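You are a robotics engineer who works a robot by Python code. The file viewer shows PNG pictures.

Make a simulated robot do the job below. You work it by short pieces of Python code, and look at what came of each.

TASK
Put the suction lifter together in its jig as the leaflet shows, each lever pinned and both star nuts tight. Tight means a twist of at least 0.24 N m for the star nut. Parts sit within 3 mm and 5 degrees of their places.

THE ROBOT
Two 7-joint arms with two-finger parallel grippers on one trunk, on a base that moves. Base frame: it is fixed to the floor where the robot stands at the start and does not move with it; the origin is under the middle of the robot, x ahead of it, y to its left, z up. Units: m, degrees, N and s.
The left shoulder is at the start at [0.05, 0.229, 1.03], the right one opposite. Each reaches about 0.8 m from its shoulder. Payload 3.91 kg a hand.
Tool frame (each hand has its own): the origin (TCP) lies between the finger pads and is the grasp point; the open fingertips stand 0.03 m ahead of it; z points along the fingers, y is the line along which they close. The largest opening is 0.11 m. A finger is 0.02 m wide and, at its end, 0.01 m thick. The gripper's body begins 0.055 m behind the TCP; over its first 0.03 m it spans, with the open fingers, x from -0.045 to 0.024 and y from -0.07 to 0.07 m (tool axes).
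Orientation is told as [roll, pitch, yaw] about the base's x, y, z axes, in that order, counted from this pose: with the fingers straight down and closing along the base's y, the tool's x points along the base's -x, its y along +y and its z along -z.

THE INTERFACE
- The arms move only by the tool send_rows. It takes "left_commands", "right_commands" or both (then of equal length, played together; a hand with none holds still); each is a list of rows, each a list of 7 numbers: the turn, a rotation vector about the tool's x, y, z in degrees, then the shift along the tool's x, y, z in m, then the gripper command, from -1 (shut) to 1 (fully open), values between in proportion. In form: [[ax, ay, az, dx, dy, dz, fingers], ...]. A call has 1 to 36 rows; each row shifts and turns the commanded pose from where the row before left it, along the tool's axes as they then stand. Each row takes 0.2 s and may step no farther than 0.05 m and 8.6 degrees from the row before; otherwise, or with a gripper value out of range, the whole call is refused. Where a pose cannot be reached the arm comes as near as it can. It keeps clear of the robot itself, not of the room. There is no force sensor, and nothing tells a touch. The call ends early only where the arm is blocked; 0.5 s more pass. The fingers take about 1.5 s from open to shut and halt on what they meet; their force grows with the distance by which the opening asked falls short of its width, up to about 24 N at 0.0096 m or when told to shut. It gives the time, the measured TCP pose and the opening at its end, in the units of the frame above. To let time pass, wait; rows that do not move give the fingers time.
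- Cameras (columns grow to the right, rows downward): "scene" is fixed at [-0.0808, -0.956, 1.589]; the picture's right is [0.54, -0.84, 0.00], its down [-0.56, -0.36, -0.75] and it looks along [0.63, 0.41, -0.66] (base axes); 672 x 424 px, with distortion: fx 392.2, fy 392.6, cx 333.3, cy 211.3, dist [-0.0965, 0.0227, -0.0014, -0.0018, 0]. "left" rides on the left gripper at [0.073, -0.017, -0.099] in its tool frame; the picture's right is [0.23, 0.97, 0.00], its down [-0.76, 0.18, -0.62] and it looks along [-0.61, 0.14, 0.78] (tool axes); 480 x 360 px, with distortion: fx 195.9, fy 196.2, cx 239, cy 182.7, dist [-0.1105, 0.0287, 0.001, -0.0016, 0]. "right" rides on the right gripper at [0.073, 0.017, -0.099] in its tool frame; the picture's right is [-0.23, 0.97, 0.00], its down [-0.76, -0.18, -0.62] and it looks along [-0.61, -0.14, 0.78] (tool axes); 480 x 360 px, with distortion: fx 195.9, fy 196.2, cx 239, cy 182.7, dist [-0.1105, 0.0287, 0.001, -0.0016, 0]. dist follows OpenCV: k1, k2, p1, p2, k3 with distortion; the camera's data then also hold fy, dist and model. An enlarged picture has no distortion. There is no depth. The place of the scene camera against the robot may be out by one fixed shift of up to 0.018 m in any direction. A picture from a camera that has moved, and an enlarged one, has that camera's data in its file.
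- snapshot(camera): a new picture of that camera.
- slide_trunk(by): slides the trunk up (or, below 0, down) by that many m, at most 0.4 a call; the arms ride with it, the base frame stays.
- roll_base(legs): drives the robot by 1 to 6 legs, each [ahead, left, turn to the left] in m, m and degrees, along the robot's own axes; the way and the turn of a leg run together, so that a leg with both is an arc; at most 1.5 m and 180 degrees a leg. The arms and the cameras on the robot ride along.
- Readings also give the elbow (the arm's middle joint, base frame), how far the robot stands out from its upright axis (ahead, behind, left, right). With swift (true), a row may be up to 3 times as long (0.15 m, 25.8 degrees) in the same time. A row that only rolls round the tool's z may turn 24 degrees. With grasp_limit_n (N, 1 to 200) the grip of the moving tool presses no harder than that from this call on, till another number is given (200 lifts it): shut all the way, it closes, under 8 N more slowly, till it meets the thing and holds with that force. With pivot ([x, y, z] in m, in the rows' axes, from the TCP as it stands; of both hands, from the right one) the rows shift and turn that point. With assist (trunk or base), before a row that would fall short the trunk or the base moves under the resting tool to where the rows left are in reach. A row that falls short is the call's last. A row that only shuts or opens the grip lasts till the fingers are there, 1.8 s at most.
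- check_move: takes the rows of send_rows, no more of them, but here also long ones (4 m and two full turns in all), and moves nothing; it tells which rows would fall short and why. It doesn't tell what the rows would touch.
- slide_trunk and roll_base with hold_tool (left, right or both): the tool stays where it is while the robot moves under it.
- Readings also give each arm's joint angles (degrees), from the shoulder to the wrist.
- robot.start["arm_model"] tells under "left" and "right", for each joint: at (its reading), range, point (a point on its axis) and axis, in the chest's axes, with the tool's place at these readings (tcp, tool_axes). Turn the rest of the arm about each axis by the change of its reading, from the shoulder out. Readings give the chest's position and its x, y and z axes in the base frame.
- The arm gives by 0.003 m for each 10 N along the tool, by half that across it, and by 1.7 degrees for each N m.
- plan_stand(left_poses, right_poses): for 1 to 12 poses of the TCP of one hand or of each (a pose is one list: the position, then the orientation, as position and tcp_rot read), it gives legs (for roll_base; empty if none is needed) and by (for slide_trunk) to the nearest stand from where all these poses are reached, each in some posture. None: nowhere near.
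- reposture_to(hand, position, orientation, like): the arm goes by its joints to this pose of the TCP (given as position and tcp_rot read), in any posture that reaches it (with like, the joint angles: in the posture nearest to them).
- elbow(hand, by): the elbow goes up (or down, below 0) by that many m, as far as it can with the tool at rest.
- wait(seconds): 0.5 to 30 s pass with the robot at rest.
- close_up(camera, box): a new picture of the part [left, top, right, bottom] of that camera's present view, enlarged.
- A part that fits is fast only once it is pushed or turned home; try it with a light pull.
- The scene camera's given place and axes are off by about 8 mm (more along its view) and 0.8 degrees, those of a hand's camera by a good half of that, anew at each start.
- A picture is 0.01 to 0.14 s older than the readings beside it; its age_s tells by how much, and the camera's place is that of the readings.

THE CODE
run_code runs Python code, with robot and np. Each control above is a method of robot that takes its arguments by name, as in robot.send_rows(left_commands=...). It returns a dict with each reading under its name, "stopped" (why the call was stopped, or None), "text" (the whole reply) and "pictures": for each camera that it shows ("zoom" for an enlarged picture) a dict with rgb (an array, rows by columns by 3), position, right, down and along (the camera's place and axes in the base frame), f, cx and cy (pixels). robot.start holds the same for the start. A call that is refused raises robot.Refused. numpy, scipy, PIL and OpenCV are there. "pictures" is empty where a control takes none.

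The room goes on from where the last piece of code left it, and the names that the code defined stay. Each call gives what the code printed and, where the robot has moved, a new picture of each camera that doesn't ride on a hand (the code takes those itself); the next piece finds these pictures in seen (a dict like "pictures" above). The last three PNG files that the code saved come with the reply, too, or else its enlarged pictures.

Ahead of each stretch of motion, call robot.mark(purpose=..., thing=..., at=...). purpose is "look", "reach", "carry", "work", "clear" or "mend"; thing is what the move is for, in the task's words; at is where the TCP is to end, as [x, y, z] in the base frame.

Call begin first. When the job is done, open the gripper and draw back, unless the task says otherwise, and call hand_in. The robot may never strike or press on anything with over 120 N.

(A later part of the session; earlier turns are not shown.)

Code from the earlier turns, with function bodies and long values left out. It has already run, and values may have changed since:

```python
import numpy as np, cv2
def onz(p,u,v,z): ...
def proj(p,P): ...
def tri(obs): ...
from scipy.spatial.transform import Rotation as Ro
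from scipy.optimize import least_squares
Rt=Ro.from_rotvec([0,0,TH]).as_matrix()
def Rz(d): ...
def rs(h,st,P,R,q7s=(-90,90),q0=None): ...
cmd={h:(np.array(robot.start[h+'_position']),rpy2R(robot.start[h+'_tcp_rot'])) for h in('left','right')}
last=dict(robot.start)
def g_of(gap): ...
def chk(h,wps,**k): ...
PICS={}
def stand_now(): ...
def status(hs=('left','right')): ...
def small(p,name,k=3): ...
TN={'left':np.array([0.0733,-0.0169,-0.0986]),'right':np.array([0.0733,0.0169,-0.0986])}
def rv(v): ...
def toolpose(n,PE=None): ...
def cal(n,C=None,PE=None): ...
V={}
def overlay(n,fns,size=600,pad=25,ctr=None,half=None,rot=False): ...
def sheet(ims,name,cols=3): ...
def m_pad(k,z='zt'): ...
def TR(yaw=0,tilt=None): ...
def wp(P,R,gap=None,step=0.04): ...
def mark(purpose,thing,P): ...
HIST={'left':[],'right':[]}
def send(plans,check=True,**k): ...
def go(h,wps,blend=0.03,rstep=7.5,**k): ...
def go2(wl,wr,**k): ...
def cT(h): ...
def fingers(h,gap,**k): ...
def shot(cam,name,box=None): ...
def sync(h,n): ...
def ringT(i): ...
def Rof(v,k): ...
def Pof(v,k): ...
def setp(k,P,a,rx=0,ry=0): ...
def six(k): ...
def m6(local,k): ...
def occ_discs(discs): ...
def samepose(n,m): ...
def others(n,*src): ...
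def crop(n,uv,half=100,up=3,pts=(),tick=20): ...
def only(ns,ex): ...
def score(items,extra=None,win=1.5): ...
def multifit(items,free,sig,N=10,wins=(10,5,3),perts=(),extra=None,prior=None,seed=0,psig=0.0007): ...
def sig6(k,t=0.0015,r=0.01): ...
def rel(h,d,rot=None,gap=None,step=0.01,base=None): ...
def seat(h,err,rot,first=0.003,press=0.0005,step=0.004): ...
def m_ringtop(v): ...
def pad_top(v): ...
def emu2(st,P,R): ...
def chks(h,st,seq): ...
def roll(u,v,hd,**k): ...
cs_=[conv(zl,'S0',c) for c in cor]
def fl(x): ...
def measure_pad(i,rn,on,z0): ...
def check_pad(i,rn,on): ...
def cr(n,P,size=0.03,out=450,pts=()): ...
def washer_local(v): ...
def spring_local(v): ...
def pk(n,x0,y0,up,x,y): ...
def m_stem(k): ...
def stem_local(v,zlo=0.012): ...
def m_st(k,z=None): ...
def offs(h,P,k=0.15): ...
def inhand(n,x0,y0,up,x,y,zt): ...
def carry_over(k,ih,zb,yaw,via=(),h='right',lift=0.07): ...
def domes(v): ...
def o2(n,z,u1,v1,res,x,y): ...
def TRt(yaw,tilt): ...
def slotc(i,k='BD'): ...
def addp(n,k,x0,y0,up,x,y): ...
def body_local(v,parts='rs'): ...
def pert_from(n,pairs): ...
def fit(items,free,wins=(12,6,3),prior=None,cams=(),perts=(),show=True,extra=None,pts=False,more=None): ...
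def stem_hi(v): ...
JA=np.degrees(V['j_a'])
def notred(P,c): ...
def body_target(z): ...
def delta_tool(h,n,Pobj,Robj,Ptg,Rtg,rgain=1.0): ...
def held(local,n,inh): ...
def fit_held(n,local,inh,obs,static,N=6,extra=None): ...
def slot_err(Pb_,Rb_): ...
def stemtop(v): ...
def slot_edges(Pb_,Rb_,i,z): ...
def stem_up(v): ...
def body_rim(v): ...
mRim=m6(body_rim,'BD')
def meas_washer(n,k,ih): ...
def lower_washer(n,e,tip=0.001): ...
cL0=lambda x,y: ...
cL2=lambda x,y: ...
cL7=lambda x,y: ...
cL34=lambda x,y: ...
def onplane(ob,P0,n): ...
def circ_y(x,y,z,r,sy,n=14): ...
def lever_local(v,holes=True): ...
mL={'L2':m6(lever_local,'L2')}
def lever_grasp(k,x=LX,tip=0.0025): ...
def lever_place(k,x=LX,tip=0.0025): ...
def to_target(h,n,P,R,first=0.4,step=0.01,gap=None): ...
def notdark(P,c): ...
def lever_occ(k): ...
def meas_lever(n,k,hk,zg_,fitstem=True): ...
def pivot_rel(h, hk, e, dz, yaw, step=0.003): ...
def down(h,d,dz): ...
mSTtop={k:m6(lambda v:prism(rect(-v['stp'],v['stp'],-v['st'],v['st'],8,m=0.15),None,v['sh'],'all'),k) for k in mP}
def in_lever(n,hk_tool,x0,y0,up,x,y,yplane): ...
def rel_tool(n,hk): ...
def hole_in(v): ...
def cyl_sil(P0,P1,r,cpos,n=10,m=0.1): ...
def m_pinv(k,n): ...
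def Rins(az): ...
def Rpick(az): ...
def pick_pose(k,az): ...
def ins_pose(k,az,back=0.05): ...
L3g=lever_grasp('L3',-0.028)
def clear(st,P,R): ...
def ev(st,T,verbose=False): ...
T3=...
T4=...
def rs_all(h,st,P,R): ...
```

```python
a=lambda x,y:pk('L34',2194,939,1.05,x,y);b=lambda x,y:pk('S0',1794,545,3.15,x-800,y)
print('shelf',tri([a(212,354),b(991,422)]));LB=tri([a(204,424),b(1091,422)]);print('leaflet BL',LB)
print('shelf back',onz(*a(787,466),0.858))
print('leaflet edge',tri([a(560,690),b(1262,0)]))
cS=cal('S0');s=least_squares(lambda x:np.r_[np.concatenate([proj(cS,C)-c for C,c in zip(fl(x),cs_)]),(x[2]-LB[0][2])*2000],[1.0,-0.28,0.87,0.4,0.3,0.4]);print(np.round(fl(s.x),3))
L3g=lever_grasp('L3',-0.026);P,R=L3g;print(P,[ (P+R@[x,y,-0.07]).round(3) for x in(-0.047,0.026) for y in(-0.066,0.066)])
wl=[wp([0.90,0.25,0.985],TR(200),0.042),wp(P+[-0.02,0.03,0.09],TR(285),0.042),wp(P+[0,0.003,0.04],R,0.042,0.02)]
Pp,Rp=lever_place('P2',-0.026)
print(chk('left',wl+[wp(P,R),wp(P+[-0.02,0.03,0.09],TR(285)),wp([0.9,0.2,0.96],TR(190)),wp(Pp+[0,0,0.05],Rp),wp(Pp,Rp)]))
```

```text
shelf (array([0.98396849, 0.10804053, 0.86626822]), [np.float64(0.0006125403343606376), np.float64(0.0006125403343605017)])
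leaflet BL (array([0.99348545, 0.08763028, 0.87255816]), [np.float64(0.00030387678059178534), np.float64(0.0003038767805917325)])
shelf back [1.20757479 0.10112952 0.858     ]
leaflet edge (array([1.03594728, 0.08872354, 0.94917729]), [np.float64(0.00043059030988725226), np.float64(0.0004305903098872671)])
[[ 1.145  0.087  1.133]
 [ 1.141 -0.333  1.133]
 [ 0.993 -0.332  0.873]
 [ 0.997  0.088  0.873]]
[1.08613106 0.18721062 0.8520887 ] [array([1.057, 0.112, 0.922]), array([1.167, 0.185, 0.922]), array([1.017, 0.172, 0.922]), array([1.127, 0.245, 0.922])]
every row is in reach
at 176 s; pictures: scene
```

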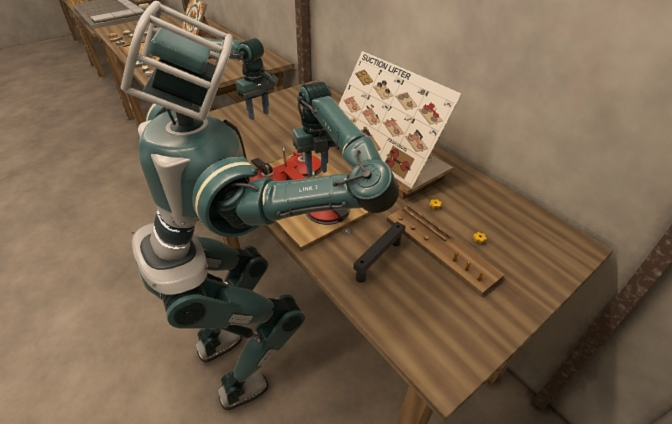

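```python
def slerp(Ra,Rb,t): return Ra@rv(Ro.from_matrix(Ra.T@Rb).as_rotvec()*t)
def ang(Ra,Rb): return np.degrees(Ro.from_matrix(Ra.T@Rb).magnitude())
Pc_,Rc_=ins_pose('P2',180+JA)
for az in(0,10,20,30,40):
    P,R=pick_pose('N3',az);R0_=cT('right')[1]
    w1=[wp([0.82,-0.5,0.99],slerp(R0_,R,0.6)),wp(P+R@[0,0,-0.04]+[0,0,0.04],R),wp(P,R)]
    w2=[wp(P+[0,0,0.06],R),wp([0.88,-0.4,0.98],slerp(R,Rc_,0.6)),wp(Pc_+[0.0,-0.1,0.06],Rc_),wp(Pc_,Rc_)]
    print(az,round(ang(R0_,R)),round(ang(R,Rc_)),chk('right',w1)[:130],'|',chk('right',w1+w2)[:130])
```

```text
0 97 90 every row is in reach | every row is in reach
10 91 90 every row is in reach | every row is in reach
20 86 92 every row is in reach | every row is in reach
30 81 94 every row is in reach | every row is in reach
40 76 97 every row is in reach | every row is in reach
at 176 s; pictures: scene
```

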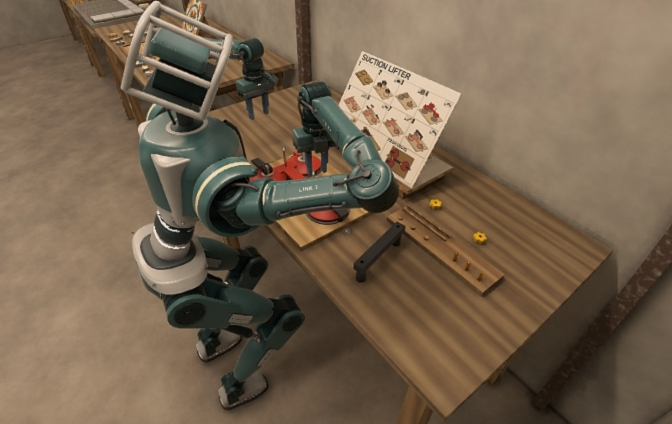

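```python
import inspect
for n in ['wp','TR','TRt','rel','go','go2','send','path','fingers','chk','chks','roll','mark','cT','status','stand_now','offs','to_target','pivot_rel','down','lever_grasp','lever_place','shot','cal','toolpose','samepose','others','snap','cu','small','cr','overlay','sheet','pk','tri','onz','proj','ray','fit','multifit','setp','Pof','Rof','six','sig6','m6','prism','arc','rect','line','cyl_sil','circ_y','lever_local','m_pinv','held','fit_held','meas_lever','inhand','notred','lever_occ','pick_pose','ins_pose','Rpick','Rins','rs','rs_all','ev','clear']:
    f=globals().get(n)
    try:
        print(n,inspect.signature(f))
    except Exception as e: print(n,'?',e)
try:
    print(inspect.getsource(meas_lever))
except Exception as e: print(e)
print(status())
print({k:np.round(v,4) for k,v in V.items()})
print(list(PICS.keys())[-10:])
```

```text
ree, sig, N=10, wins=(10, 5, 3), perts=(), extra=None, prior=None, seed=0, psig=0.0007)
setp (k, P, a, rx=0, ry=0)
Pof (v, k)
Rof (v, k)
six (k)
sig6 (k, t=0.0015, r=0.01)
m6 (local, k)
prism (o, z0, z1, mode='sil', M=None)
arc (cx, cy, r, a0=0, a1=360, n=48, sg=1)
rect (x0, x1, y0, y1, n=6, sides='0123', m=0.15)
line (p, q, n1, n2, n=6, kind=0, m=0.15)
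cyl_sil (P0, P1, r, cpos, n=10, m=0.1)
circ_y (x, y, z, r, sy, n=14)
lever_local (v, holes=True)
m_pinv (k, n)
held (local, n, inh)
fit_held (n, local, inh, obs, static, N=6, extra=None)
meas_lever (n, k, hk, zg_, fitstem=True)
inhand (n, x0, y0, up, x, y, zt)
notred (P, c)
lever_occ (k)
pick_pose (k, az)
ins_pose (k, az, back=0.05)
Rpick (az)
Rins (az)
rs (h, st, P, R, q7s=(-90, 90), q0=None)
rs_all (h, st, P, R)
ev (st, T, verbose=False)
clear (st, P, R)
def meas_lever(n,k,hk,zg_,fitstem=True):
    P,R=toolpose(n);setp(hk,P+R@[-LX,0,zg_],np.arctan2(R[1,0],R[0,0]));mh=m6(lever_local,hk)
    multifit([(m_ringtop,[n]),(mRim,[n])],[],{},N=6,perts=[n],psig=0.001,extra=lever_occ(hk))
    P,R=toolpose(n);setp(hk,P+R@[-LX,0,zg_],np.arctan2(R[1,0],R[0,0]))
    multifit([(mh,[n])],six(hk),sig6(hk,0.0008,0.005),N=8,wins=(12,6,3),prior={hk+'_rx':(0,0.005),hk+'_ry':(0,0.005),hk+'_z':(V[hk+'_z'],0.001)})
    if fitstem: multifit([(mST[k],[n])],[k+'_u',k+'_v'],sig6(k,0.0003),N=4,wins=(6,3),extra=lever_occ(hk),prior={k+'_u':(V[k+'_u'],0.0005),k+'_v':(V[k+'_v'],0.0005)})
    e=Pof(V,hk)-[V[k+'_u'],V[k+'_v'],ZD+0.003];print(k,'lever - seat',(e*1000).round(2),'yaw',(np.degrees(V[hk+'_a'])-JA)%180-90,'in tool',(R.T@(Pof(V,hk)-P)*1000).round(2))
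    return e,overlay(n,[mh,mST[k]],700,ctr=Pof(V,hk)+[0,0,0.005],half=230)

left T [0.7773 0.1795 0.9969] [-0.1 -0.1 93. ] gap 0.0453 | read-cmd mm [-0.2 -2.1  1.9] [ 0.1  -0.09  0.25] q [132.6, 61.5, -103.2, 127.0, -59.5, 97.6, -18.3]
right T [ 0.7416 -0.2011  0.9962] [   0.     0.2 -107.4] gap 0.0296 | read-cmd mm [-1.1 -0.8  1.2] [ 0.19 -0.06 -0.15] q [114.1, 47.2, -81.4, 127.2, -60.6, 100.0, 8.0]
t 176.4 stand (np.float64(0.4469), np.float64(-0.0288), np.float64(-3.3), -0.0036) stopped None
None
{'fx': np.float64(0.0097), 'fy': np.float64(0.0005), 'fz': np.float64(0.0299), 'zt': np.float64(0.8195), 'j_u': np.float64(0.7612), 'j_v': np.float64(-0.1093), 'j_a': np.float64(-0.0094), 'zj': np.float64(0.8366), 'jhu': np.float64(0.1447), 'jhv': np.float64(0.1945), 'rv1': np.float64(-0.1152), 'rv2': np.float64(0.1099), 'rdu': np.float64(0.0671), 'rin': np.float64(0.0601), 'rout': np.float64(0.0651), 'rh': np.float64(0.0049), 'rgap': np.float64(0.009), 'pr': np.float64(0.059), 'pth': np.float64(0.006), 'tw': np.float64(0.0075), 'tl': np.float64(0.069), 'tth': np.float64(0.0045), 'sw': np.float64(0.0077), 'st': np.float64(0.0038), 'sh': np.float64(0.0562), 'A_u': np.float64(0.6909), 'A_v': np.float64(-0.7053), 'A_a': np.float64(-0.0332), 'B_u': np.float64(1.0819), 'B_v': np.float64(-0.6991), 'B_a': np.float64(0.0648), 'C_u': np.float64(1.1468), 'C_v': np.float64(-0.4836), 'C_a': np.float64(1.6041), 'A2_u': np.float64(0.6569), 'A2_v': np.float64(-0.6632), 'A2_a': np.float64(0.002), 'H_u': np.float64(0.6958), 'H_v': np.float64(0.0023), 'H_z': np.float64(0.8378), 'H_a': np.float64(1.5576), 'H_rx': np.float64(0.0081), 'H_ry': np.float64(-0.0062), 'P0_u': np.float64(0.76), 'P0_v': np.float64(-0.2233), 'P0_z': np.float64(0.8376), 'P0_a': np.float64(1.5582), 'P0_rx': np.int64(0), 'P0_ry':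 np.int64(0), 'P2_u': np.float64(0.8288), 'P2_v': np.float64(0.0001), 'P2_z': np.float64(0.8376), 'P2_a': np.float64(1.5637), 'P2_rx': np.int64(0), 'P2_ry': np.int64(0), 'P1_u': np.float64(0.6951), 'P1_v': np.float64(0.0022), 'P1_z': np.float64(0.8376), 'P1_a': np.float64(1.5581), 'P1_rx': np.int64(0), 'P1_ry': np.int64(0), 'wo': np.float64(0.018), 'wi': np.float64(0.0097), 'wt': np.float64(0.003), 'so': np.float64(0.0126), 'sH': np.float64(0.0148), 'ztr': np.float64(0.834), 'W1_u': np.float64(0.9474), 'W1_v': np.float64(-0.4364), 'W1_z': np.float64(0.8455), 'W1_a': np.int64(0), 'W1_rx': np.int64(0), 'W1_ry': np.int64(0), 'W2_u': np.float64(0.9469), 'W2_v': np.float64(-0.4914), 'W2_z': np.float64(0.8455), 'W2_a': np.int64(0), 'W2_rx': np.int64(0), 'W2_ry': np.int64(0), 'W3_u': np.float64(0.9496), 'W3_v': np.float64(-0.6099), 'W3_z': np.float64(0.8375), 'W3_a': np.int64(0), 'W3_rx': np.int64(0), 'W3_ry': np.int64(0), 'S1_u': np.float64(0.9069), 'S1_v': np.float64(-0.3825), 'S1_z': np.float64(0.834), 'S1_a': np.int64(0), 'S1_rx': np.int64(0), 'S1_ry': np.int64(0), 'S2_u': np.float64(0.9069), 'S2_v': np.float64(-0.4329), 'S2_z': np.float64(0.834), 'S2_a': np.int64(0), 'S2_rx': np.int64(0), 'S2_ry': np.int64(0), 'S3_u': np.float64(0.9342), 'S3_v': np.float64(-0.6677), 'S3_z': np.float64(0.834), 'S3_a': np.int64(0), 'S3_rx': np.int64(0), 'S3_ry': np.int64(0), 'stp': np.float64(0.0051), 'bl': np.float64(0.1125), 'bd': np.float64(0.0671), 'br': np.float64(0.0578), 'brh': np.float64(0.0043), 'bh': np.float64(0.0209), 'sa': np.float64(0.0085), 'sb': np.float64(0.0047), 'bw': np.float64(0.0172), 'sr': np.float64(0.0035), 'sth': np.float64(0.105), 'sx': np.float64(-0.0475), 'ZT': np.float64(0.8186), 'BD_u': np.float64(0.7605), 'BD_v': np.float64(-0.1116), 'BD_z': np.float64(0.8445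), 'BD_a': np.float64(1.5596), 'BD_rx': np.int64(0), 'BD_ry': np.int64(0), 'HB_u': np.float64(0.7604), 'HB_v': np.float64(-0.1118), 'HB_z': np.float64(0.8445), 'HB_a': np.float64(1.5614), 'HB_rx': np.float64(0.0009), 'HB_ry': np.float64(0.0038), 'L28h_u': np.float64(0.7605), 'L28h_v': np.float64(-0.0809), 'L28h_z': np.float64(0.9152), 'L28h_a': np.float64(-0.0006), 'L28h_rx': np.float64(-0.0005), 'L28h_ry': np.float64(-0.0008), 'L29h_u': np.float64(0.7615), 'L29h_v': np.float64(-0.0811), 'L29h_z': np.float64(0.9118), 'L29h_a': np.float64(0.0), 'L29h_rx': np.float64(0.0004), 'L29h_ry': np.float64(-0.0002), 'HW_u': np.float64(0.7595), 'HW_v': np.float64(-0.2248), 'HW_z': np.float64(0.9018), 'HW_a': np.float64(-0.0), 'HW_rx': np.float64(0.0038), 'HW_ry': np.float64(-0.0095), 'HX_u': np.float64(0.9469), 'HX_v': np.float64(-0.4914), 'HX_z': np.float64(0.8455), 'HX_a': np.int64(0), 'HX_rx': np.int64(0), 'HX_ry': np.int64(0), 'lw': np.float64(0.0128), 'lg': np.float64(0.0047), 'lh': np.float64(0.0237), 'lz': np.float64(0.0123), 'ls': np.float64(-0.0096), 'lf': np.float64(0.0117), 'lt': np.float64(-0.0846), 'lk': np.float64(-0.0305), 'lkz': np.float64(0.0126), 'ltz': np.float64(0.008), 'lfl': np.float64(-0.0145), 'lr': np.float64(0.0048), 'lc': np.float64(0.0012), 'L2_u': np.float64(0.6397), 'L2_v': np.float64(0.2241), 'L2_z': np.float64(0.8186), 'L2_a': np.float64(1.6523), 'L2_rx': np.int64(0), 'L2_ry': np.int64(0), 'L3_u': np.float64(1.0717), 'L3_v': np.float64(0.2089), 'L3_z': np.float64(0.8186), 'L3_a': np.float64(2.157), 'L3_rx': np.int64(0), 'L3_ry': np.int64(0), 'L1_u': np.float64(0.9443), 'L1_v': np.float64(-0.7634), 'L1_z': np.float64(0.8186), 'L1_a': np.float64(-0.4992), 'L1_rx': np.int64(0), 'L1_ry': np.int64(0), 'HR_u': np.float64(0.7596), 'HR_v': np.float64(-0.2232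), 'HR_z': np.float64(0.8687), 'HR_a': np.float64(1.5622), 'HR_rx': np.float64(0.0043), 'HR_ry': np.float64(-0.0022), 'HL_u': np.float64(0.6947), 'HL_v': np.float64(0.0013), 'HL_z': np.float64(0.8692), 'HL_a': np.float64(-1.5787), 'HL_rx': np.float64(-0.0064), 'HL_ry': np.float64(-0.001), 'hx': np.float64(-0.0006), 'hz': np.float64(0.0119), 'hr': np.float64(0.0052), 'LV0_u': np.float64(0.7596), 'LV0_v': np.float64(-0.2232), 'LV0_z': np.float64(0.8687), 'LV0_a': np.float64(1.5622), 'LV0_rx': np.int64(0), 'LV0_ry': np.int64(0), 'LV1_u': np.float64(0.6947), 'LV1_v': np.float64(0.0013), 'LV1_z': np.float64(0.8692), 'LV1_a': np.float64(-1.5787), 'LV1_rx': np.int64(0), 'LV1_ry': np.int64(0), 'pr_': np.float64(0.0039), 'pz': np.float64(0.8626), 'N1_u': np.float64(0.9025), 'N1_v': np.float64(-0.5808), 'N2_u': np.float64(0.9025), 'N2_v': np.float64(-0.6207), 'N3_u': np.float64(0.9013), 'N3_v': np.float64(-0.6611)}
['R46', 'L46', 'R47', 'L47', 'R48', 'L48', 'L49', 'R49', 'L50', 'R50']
at 176 s; pictures: none, as the robot has not moved
```

```python
LX=-0.026
P,R=lever_grasp('L3',-0.026);print(P)
wl=[wp([0.90,0.25,0.985],TR(200),0.042),wp(P+[-0.02,0.03,0.09],TR(285),0.042),wp(P+[0,0.003,0.04],R,0.042,0.02)]
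print(chk('left',wl)[:200])
mark('reach','third lever',P)
r=go('left',wl)
p=shot('left','L51');small(p,'a.png')
```

```text
[1.08613106 0.18721062 0.8520887 ]
every row is in reach
left T [1.0866 0.191  0.8927] [ -0.1   0.  -55.6] gap 0.0433 | read-cmd mm [0.4 0.8 0.6] [-0.06  0.08  0.81] q [108.5, 22.3, -125.0, 46.8, -58.5, 82.9, 144.8]
t 182.6 stand (np.float64(0.447), np.float64(-0.0285), np.float64(-3.3), -0.0009) stopped None
at 183 s; pictures: scene, a.png
```

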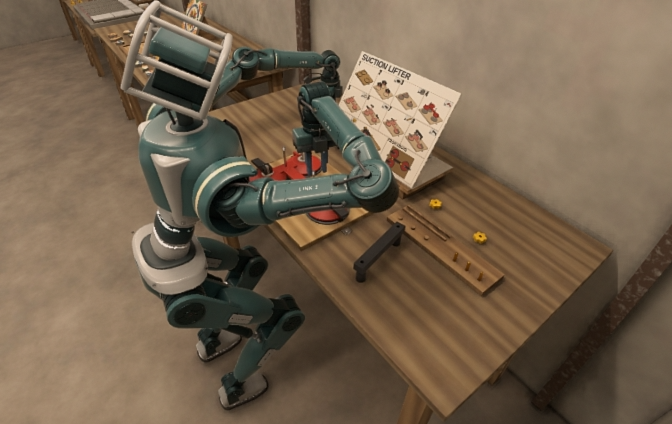

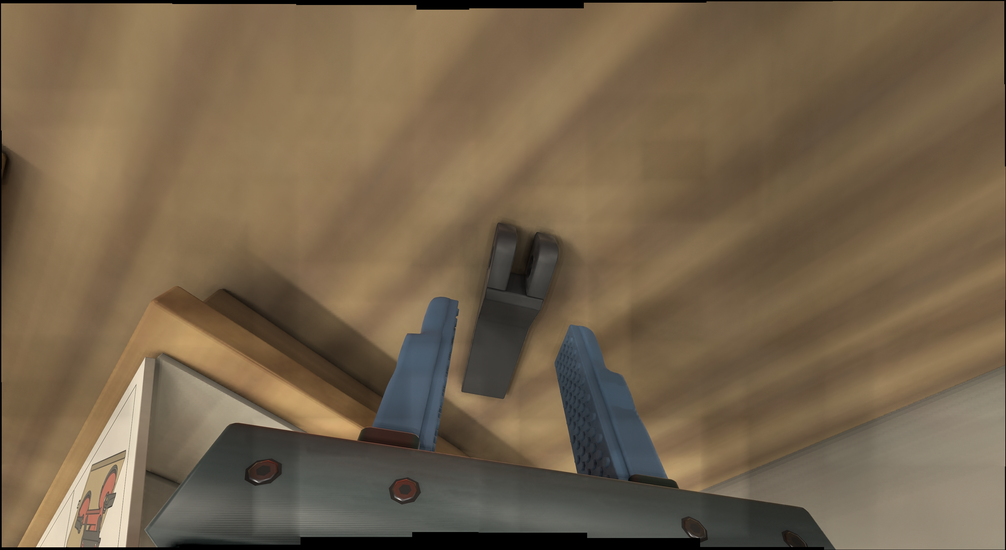

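```python
multifit([(mL['L3'],['L51'])],['L3_u','L3_v','L3_a'],{'L3_u':0.002,'L3_v':0.002,'L3_a':0.03},N=12,wins=(20,10,4))
print(Pof(V,'L3'),np.degrees(V['L3_a']))
sheet([overlay('L51',[mL['L3']],800)],'a.png')
P,R=lever_grasp('L3',-0.026);print(P,toolpose('L51')[0])
# tail end position
print(Pof(V,'L3')+Rof(V,'L3')@[V['lt'],0,0])
```

```text
scores [38, 32, 32, 31, 16, 10, 11, 22, 32, 39, 18, 12]
L3_u=1076.68(0.10) L3_v=206.55(0.11) L3_a=124.50(0.11)
L51:65/0.71
[1.07668209 0.20654573 0.8185887 ] 124.50350265423381
[1.09140996 0.18511935 0.8520887 ] [1.08614261 0.19095714 0.89279478]
[1.12461947 0.13680554 0.8185887 ]
at 183 s; pictures: a.png
```

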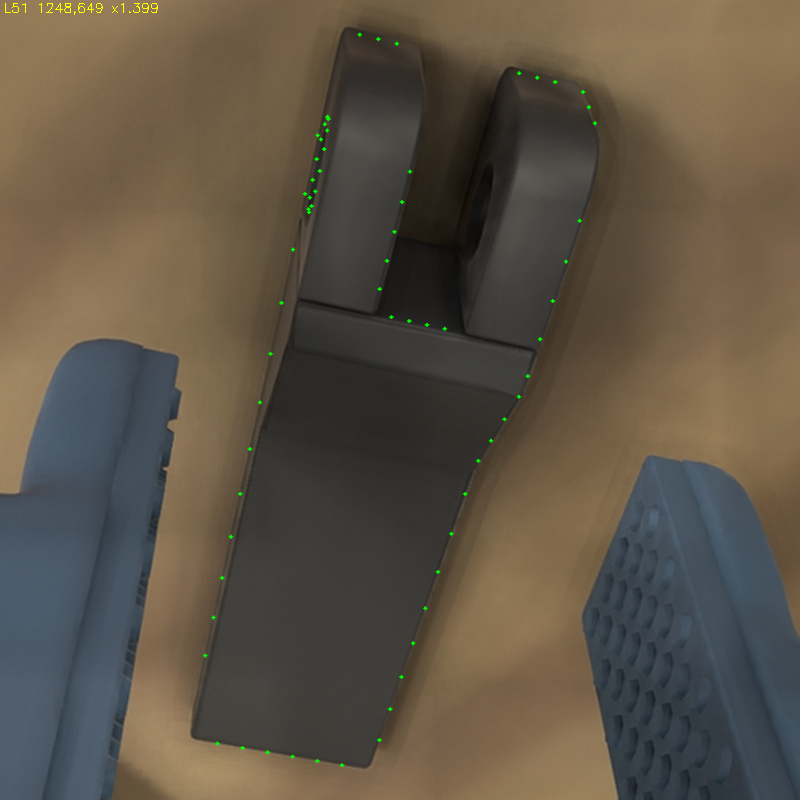

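```python
r=go('left',to_target('left','L51',P,R,gap=0.042))
p=shot('left','L52',box=[140,60,340,240]);small(p,'a.png',2)
print(toolpose('L52')[0],P)
```

```text
left [  5.3  -5.8 -40.7] [-0.01 -0.05  0.16]
left T [1.0918 0.184  0.8525] [  0.1   0.  -56. ] gap 0.0433 | read-cmd mm [ 0.4 -0.4  1.1] [ 0.06 -0.03  0.25] q [103.8, 20.7, -125.0, 44.6, -59.2, 79.3, 144.4]
t 184.1 stand (np.float64(0.4469), np.float64(-0.0285), np.float64(-3.3), -0.0009) stopped None
[1.0918788  0.18373014 0.85225016] [1.09140996 0.18511935 0.8520887 ]
at 184 s; pictures: scene, a.png
```

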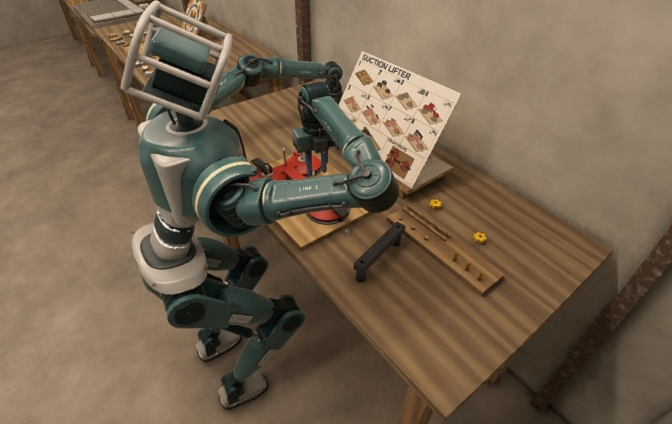

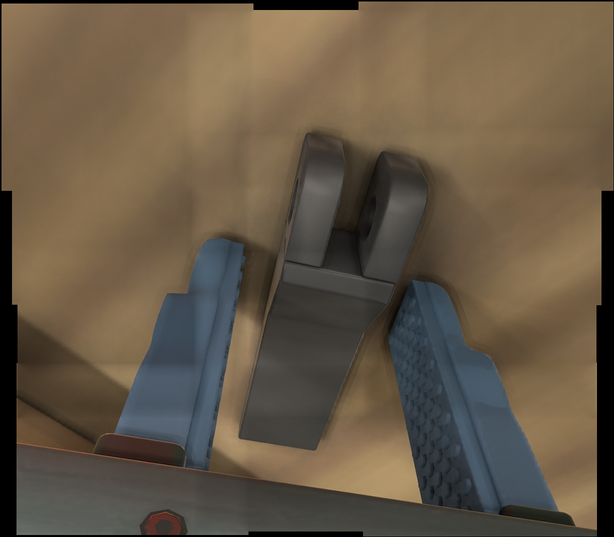

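```python
fingers('left',0)
print(last['left_gripper_opening'] if 'left_gripper_opening' in last else [k for k in last if 'left' in k])
Pp,Rp=lever_place('P2',-0.026);print(Pp)
hov=0.0254+0.006
Pg=cT('left')[0]
wl=[wp(Pg+[0,0.003,0.04],cT('left')[1],None,0.02),wp(Pg+[-0.025,0.035,0.09],TR(285)),wp([0.9,0.2,0.96],TR(190)),wp(Pp+[0.003,0.02,hov+0.02],Rp),wp(Pp+[0,0,hov]-offs('left',Pp),Rp,None,0.012)]
print(np.degrees(np.arctan2(-Rp[1,0],-Rp[0,0])))
print(chk('left',wl)[:200])
```

```text
left T [1.0925 0.1839 0.853 ] [  0.2   0.  -55.8] gap 0.0253 | read-cmd mm [ 1.1 -0.4  1.6] [ 0.12 -0.12  0.45] q [103.8, 20.8, -125.0, 44.6, -59.2, 79.4, 144.4]
t 184.8 stand (np.float64(0.4469), np.float64(-0.0285), np.float64(-3.3), -0.0008) stopped None
['left_position', 'left_tcp_rot', 'left_finger_gap', 'left_joint angles', 'left_elbow', 'trunk travel left (down, up)', "left joints allow a turn about the tool's z of"]
[0.8290642  0.0261427  0.90191395]
89.46198618022724
every row is in reach
at 185 s; pictures: scene
```

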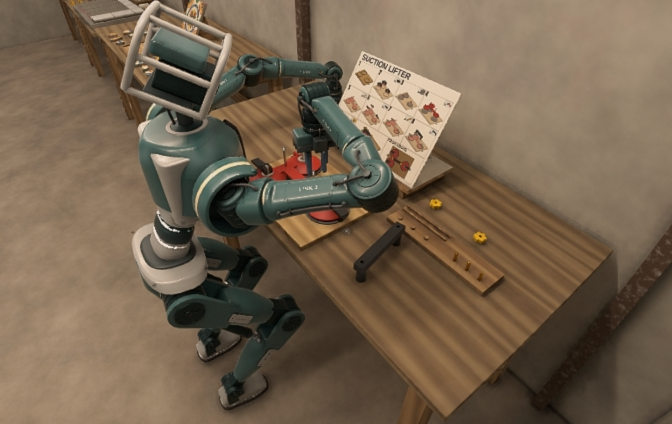

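```python
mark('carry','third lever',Pp)
r=go('left',wl)
shot('left','L53');shot('right','R53')
zg=0.0335
e,im=meas_lever('L53','P2','HL',zg)
sheet([im],'a.png');small(PICS['R53'],'b.png')
```

```text
left T [0.8294 0.0244 0.9325] [-0.3  0.1 90.1] gap 0.0253 | read-cmd mm [ 1.  -1.7  0.3] [-0.1  -0.3   0.64] q [116.5, 30.1, -101.4, 112.8, -68.3, 83.7, -7.3]
t 192.0 stand (np.float64(0.4469), np.float64(-0.0285), np.float64(-3.3), -0.0012) stopped None
scores [80, 81, 80, 46, 81, 51]
{'L53': [-0.8, -0.6, 1.1]}
L53:82/0.81 L53:45/0.43
scores [30, 30, 26, 21, 25, 31, 30, 25]
HL_u=829.18(0.08) HL_v=-4.06(0.15) HL_z=900.29(0.33) HL_a=-90.16(0.14) HL_rx=-0.07(0.26) HL_ry=-0.02(0.24)
L53:45/0.37
scores [13, 13, 13, 13]
P2_u=829.33(0.08) P2_v=0.88(0.12)
L53:16/0.17
P2 lever - seat [-0.16 -4.94 31.87] yaw 0.3747129892783505 in tool [27.71 -0.17 32.91]
at 192 s; pictures: scene, a.png, b.png
```

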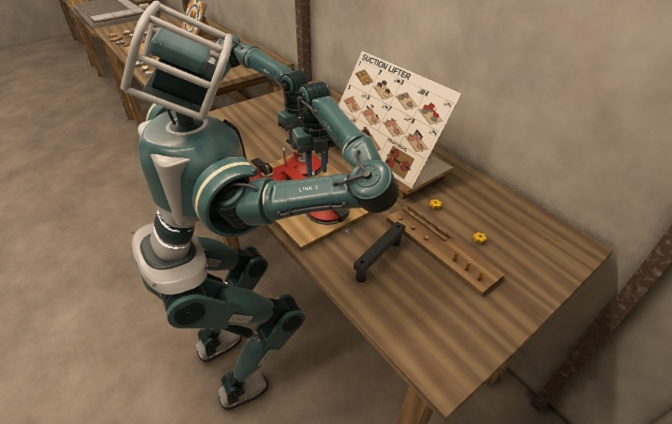

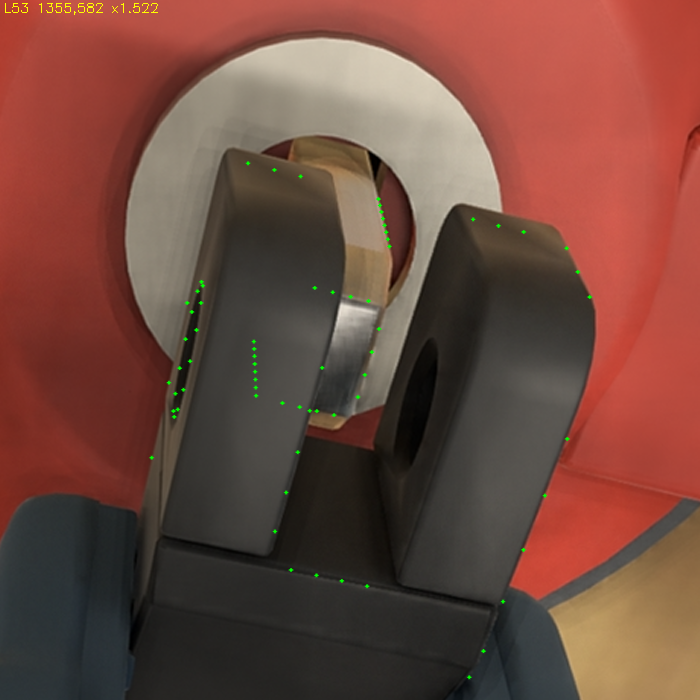

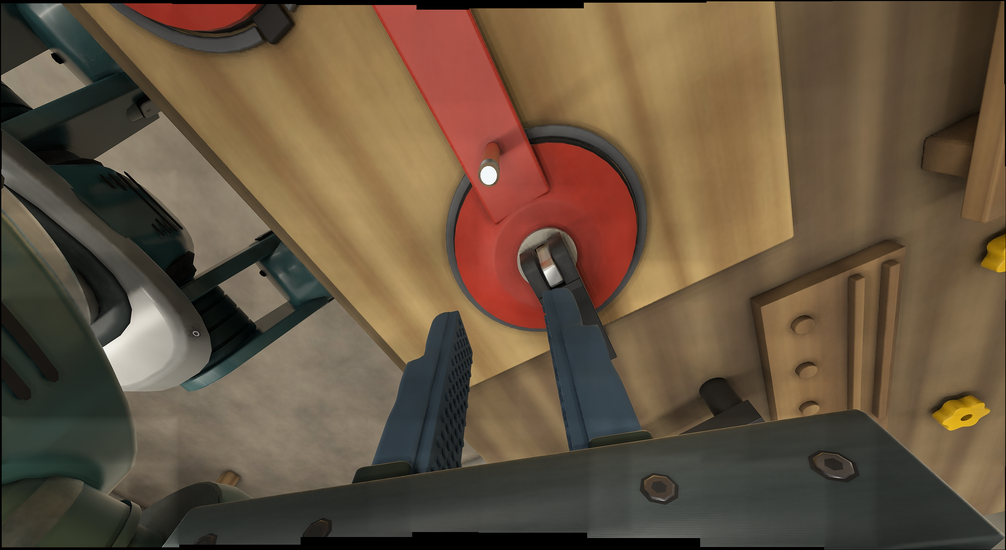

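```python
ee=e-np.array([0,-0.0008,0])
r=go('left',[pivot_rel('left','HL',ee,-0.0045,-0.35)])
shot('left','L54')
e,im=meas_lever('L54','P2','HL',0.0333)
sheet([im],'a.png')
```

```text
left T [0.8283 0.0274 0.9298] [-0.4  0.  89.6] gap 0.0253 | read-cmd mm [-0.5 -2.9  2.1] [-0.   -0.4   0.49] q [116.2, 31.1, -101.7, 113.5, -68.8, 83.5, -8.0]
t 193.1 stand (np.float64(0.4469), np.float64(-0.0285), np.float64(-3.3), -0.0012) stopped None
scores [72, 72, 73, 71, 51, 40]
{'L54': [0.5, 0.4, -0.5]}
L54:81/0.87 L54:46/0.59
scores [31, 31, 23, 21, 23, 23, 26, 22]
HL_u=829.42(0.08) HL_v=0.29(0.15) HL_z=896.45(0.33) HL_a=-90.48(0.14) HL_rx=-0.07(0.26) HL_ry=0.01(0.24)
L54:45/0.38
scores [14, 14, 14, 14]
P2_u=829.34(0.08) P2_v=0.76(0.12)
L54:16/0.06
P2 lever - seat [ 0.09 -0.47 28.04] yaw 0.053083114428090994 in tool [27.7  -0.18 32.93]
at 193 s; pictures: scene, a.png
```

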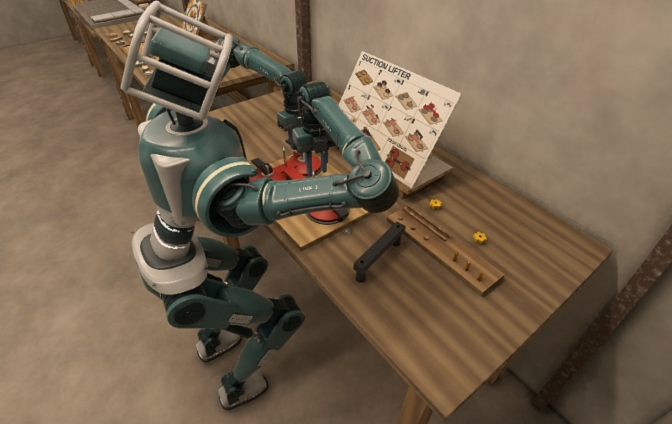

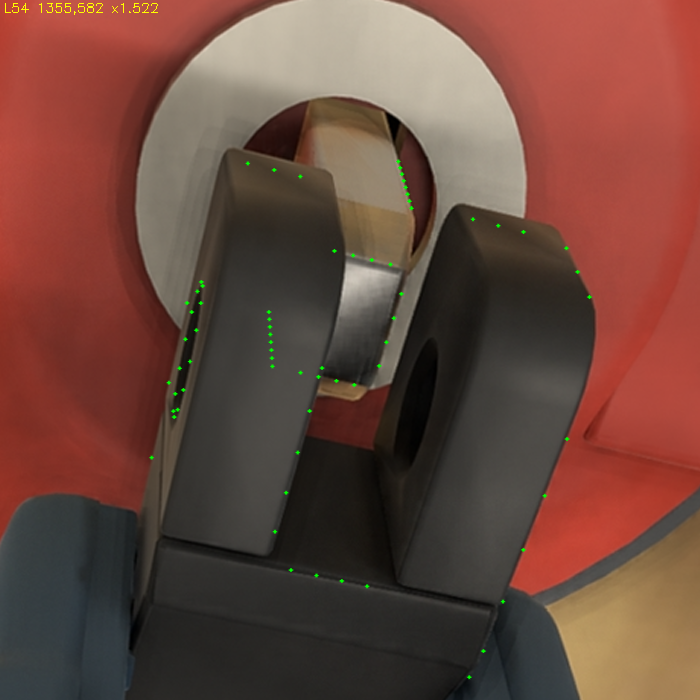

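```python
r=go('left',down('left',[-0.0001,-0.0002],0.0255),blend=0.002)
shot('left','L55')
e,im=meas_lever('L55','P2','HL',0.033,fitstem=False)
sheet([overlay('L55',[m6(lever_local,'HL'),mSTtop['P2']],700,ctr=Pof(V,'HL')+[0,0,0.012],half=230)],'a.png')
```

```text
left T [0.8291 0.0272 0.9028] [-0.4  0.  89.7] gap 0.0253 | read-cmd mm [ 0.5 -2.9  0.6] [-0.   -0.4   0.59] q [113.6, 30.8, -103.4, 114.8, -72.2, 80.9, -6.8]
t 194.8 stand (np.float64(0.4469), np.float64(-0.0285), np.float64(-3.3), -0.0012) stopped None
scores [72, 72, 71, 45, 71, 38]
{'L55': [-0.7, 0.5, 0.8]}
L55:80/0.94 L55:47/0.49
scores [31, 31, 23, 24, 23, 23, 30, 17]
HL_u=829.10(0.08) HL_v=-0.30(0.15) HL_z=870.67(0.32) HL_a=-90.65(0.14) HL_rx=-0.04(0.27) HL_ry=0.12(0.24)
L55:45/0.48
P2 lever - seat [-0.23 -1.06  2.25] yaw -0.11618905194208651 in tool [27.68 -0.16 32.81]
at 195 s; pictures: scene, a.png
```

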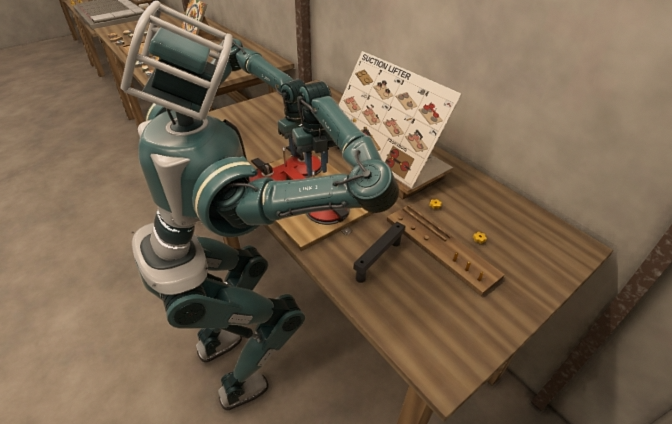

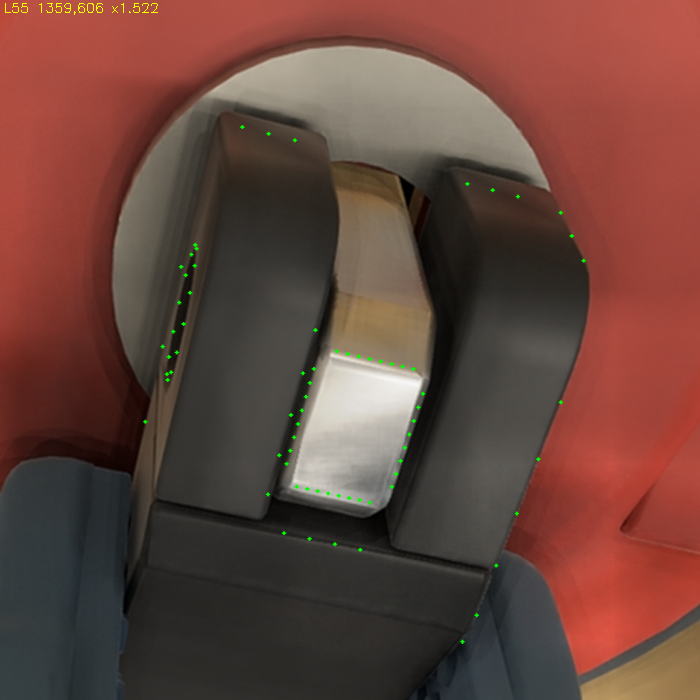

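```python
r=go('left',[rel('left',[0.0001,0.0002,-0.0022],step=0.0012)])
shot('left','L56')
e,im=meas_lever('L56','P2','HL',0.033,fitstem=False)
sheet([overlay('L56',[m6(lever_local,'HL'),mSTtop['P2']],700,ctr=Pof(V,'HL')+[0,0,0.012],half=230)],'a.png')
```

```text
left T [0.8294 0.0275 0.9025] [-0.4  0.  89.6] gap 0.0253 | read-cmd mm [ 0.7 -2.8  2.5] [-0.   -0.4   0.49] q [113.5, 30.9, -103.5, 114.8, -72.3, 80.9, -6.9]
t 195.4 stand (np.float64(0.4469), np.float64(-0.0285), np.float64(-3.3), -0.0012) stopped None
scores [71, 70, 70, 43, 70, 41]
{'L56': [-0.8, 0.4, 0.7]}
L56:80/1.18 L56:47/0.50
scores [32, 32, 23, 21, 23, 23, 29, 18]
HL_u=829.31(0.08) HL_v=-0.12(0.13) HL_z=870.24(0.32) HL_a=-90.67(0.14) HL_rx=-0.08(0.26) HL_ry=0.08(0.24)
L56:45/0.38
P2 lever - seat [-0.02 -0.88  1.83] yaw -0.13263246855979105 in tool [27.72 -0.16 32.8 ]
at 195 s; pictures: scene, a.png
```

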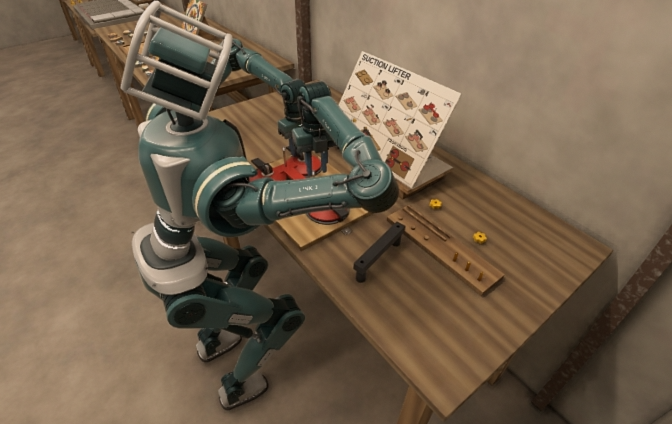

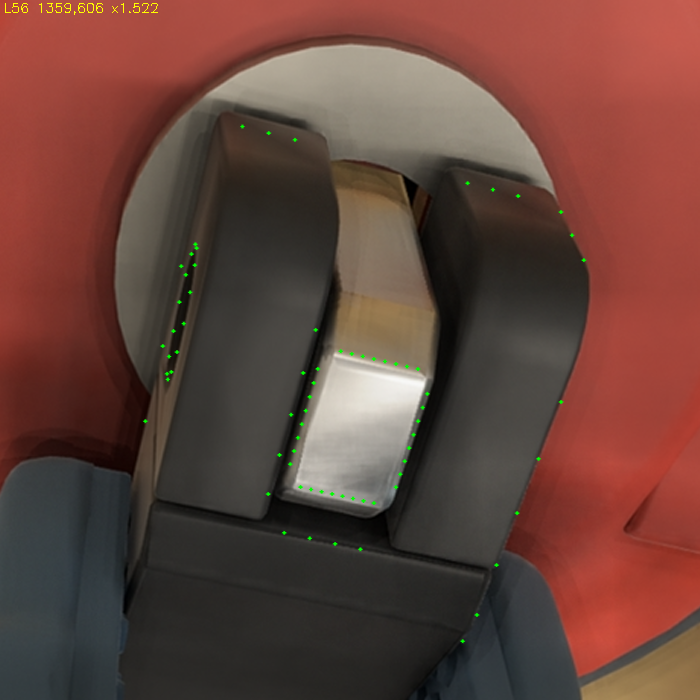

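```python
r=go('left',[rel('left',[0,0,-0.0015],step=0.0015)])
shot('left','L57')
e,im=meas_lever('L57','P2','HL',0.033,fitstem=False)
sheet([overlay('L57',[m6(lever_local,'HL'),mSTtop['P2']],700,ctr=Pof(V,'HL')+[0,0,0.012],half=230)],'a.png')
```

```text
left T [0.8294 0.0283 0.9038] [-0.4  0.  89.7] gap 0.0253 | read-cmd mm [ 0.7 -1.9  5.3] [-0.   -0.4   0.59] q [113.5, 30.9, -103.5, 114.7, -72.3, 81.0, -6.9]
t 195.7 stand (np.float64(0.4469), np.float64(-0.0285), np.float64(-3.3), -0.0012) stopped None
scores [69, 67, 70, 44, 66, 37]
{'L57': [0.0, -0.3, -0.3]}
L57:81/0.89 L57:45/0.60
scores [30, 30, 24, 17, 25, 25, 30, 25]
HL_u=829.68(0.09) HL_v=0.16(0.15) HL_z=870.00(0.34) HL_a=-90.62(0.14) HL_rx=-0.07(0.26) HL_ry=-0.05(0.25)
L57:46/0.49
P2 lever - seat [ 0.34 -0.6   1.59] yaw -0.0833557667876903 in tool [27.67 -0.18 32.92]
at 196 s; pictures: scene, a.png
```

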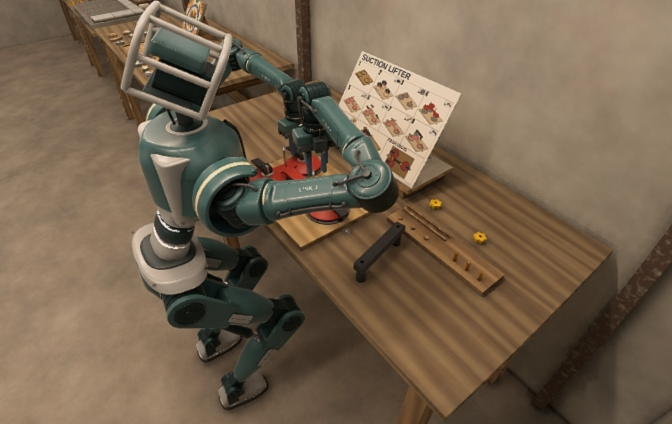

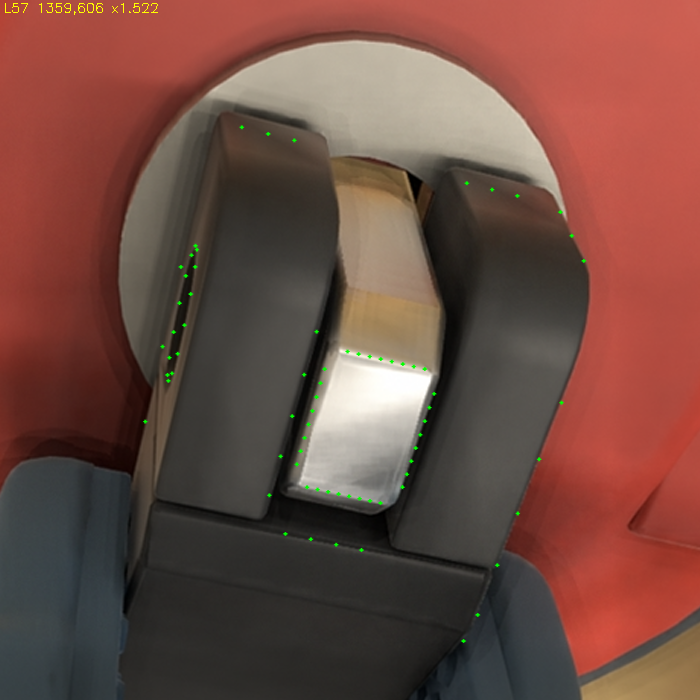

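```python
mark('clear','third lever',[0.829,0.03,0.97])
P_,R_=cmd['left'];P1_=P_+[0,0,0.0022]
r=send({'left':[(P1_,R_,-1.0),(P1_,R_,g_of(0.04))]},check=False)
shot('left','L58')
P,R=toolpose('L58')
multifit([(m_ringtop,['L58']),(mRim,['L58'])],[],{},N=6,perts=['L58'],psig=0.001,extra=lever_occ('HL'))
setp('LV2',Pof(V,'HL')-[0,0,0.0008],V['HL_a'])
multifit([(m6(lever_local,'LV2'),['L58'])],['LV2_u','LV2_v','LV2_a'],sig6('LV2',0.0005,0.005),N=6,wins=(10,5,3))
sheet([overlay('L58',[m6(lever_local,'LV2'),mSTtop['P2']],700,ctr=Pof(V,'HL')+[0,0,0.012],half=260)],'a.png')
```

```text
left T [0.8296 0.0286 0.9011] [-0.4  0.  89.7] gap 0.0402 | read-cmd mm [ 0.9 -1.6  0.4] [-0.   -0.4   0.59] q [113.4, 30.9, -103.6, 114.8, -72.4, 80.9, -6.8]
t 196.4 stand (np.float64(0.4469), np.float64(-0.0285), np.float64(-3.3), -0.0013) stopped None
scores [59, 59, 59, 34, 59, 46]
{'L58': [-0.2, -0.7, -0.1]}
L58:73/0.75 L58:45/1.18
scores [39, 39, 40, 40, 39, 38]
LV2_u=829.34(0.05) LV2_v=0.36(0.09) LV2_a=-90.45(0.09)
L58:59/0.46
at 196 s; pictures: scene, a.png
```

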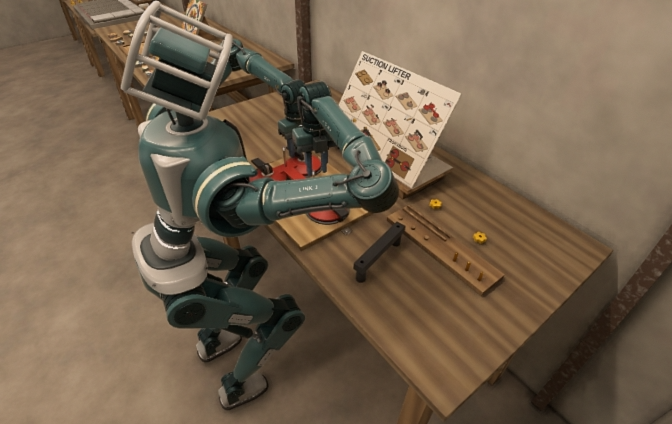

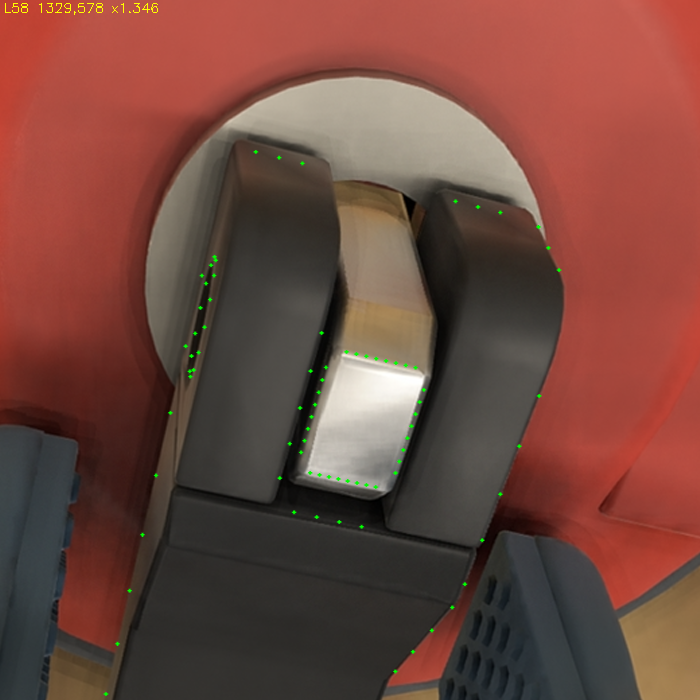

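```python
def obs_pose(tg,yaw,dist,el,t,h='left'):
    R=TRt(yaw,t);Pc=np.array(tg)+dist*(Rz(yaw)@[-np.sin(np.radians(el)),0,np.cos(np.radians(el))]);return Pc-R@TN[h],R
Pl,Rl=cT('left')
for yaw in (270,250,235):
  for t in (25,35):
    Po,Ro_=obs_pose([0.85,0,0.88],yaw,0.28,58,t)
    wl=[wp(Pl+[0,0.002,0.05],Rl,0.04,0.025),wp([0.85,0.14,0.99],TR(170),0.05),wp(Po,Ro_,0.08)]
    print(yaw,t,Po.round(3),chk('left',wl)[:150])
for az in (15,25,35):
    P,R=pick_pose('N3',az);w=Rz(az)@[1,0,0]
    wr=[wp([0.80,-0.45,0.99],TRt(-135,-30),0.025),wp(P-0.035*w+[0,0,0.06],R,0.02),wp(P-0.025*w+[0,0,0.012],R,0.02,0.02),wp(P,R)]
    print(az,P.round(3),chk('right',wr)[:150],rs('right',stand_now()[:3],P,R))
```

```text
270 25 [0.867 0.129 0.97 ] every row is in reach
270 35 [0.867 0.121 0.99 ] every row is in reach
250 25 [0.91  0.116 0.97 ] every row is in reach
250 35 [0.907 0.108 0.99 ] every row is in reach
235 25 [0.938 0.096 0.97 ] every row is in reach
235 35 [0.933 0.089 0.99 ] every row is in reach
Traceback (most recent call last):
  File "code127", line 12, in <module>
    print(az,P.round(3),chk('right',wr)[:150],rs('right',stand_now()[:3],P,R))
                                              ~~^^^^^^^^^^^^^^^^^^^^^^^^^^^^^
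  File "code13", line 25, in rs
    u,v,hd,dz=st;Rb=Rt@Rz(hd);c=W(u,v,1.03+dz);best=None
    ^^^^^^^^^
ValueError: not enough values to unpack (expected 4, got 3)
at 196 s; pictures: scene
```

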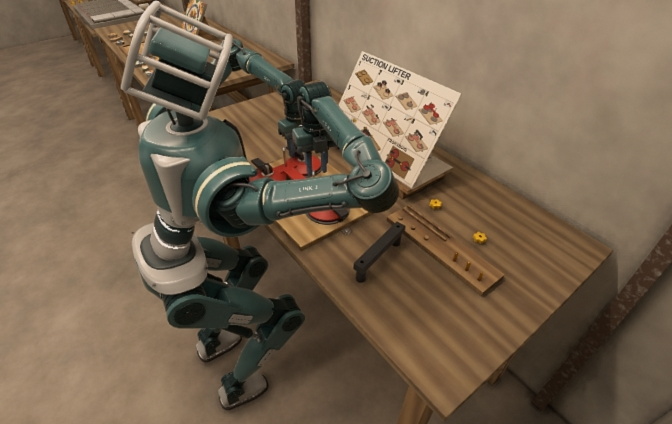

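```python
for az in (15,25,35):
    P,R=pick_pose('N3',az);w=Rz(az)@[1,0,0]
    wr=[wp([0.80,-0.45,0.99],TRt(-135,-30),0.025),wp(P-0.035*w+[0,0,0.06],R,0.02),wp(P-0.025*w+[0,0,0.012],R,0.02,0.02),wp(P,R)]
    print(az,P.round(3),chk('right',wr)[:150],rs('right',stand_now(),P,R))
    Pi,Ri=ins_pose('P2',180+JA)
    print('   ',chk('right',wr+[wp(P+[0,0,0.06],R),wp([0.88,-0.4,0.98],slerp(R,Ri,0.6)),wp(Pi+[0,-0.1,0.05],Ri),wp(Pi,Ri)])[:150],rs('right',stand_now(),Pi,Ri))
```

```text
15 [ 0.881 -0.666  0.866] every row is in reach (array([ 67.07160389,  59.51016364, -75.39656545,  87.51071076,
       -64.25824196,  18.00911062, -39.52362524]), np.float64(4.825132809583137e-16), np.float64(56.48928924400735), array([ 0.63069933, -0.52622916,  0.96558433]))
    every row is in reach (array([ 99.01525683, -23.        , -92.68722931,  21.6699712 ,
       -63.6123758 , 103.78462632,  51.23147605]), np.float64(0.2889484479473953), np.float64(0.0), array([ 0.76548117, -0.13654283,  1.07126705]))
25 [ 0.883 -0.67   0.866] every row is in reach (array([ 63.29821382,  56.02118139, -67.22406218,  78.28354449,
       -47.90860578,  32.97566643, -62.24903738]), np.float64(1.846354874762546e-16), np.float64(65.71645551206288), array([ 0.64102211, -0.51625652,  0.95090966]))
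    every row is in reach (array([ 99.01525683, -23.        , -92.68722931,  21.6699712 ,
       -63.6123758 , 103.78462632,  51.23147605]), np.float64(0.2889484479473953), np.float64(0.0), array([ 0.76548117, -0.13654283,  1.07126705]))
35 [ 0.884 -0.673  0.866] every row is in reach (array([ 62.36560022,  50.57495878, -60.87074589,  66.87309744,
       -44.81765331,  49.58010967, -72.52551441]), np.float64(1.6901119166260368e-16), np.float64(64.87309743702997), array([ 0.66101562, -0.49899016,  0.93976575]))
    every row is in reach (array([ 99.01525683, -23.        , -92.68722931,  21.6699712 ,
       -63.6123758 , 103.78462632,  51.23147605]), np.float64(0.2889484479473953), np.float64(0.0), array([ 0.76548117, -0.13654283,  1.07126705]))
at 196 s; pictures: scene
```

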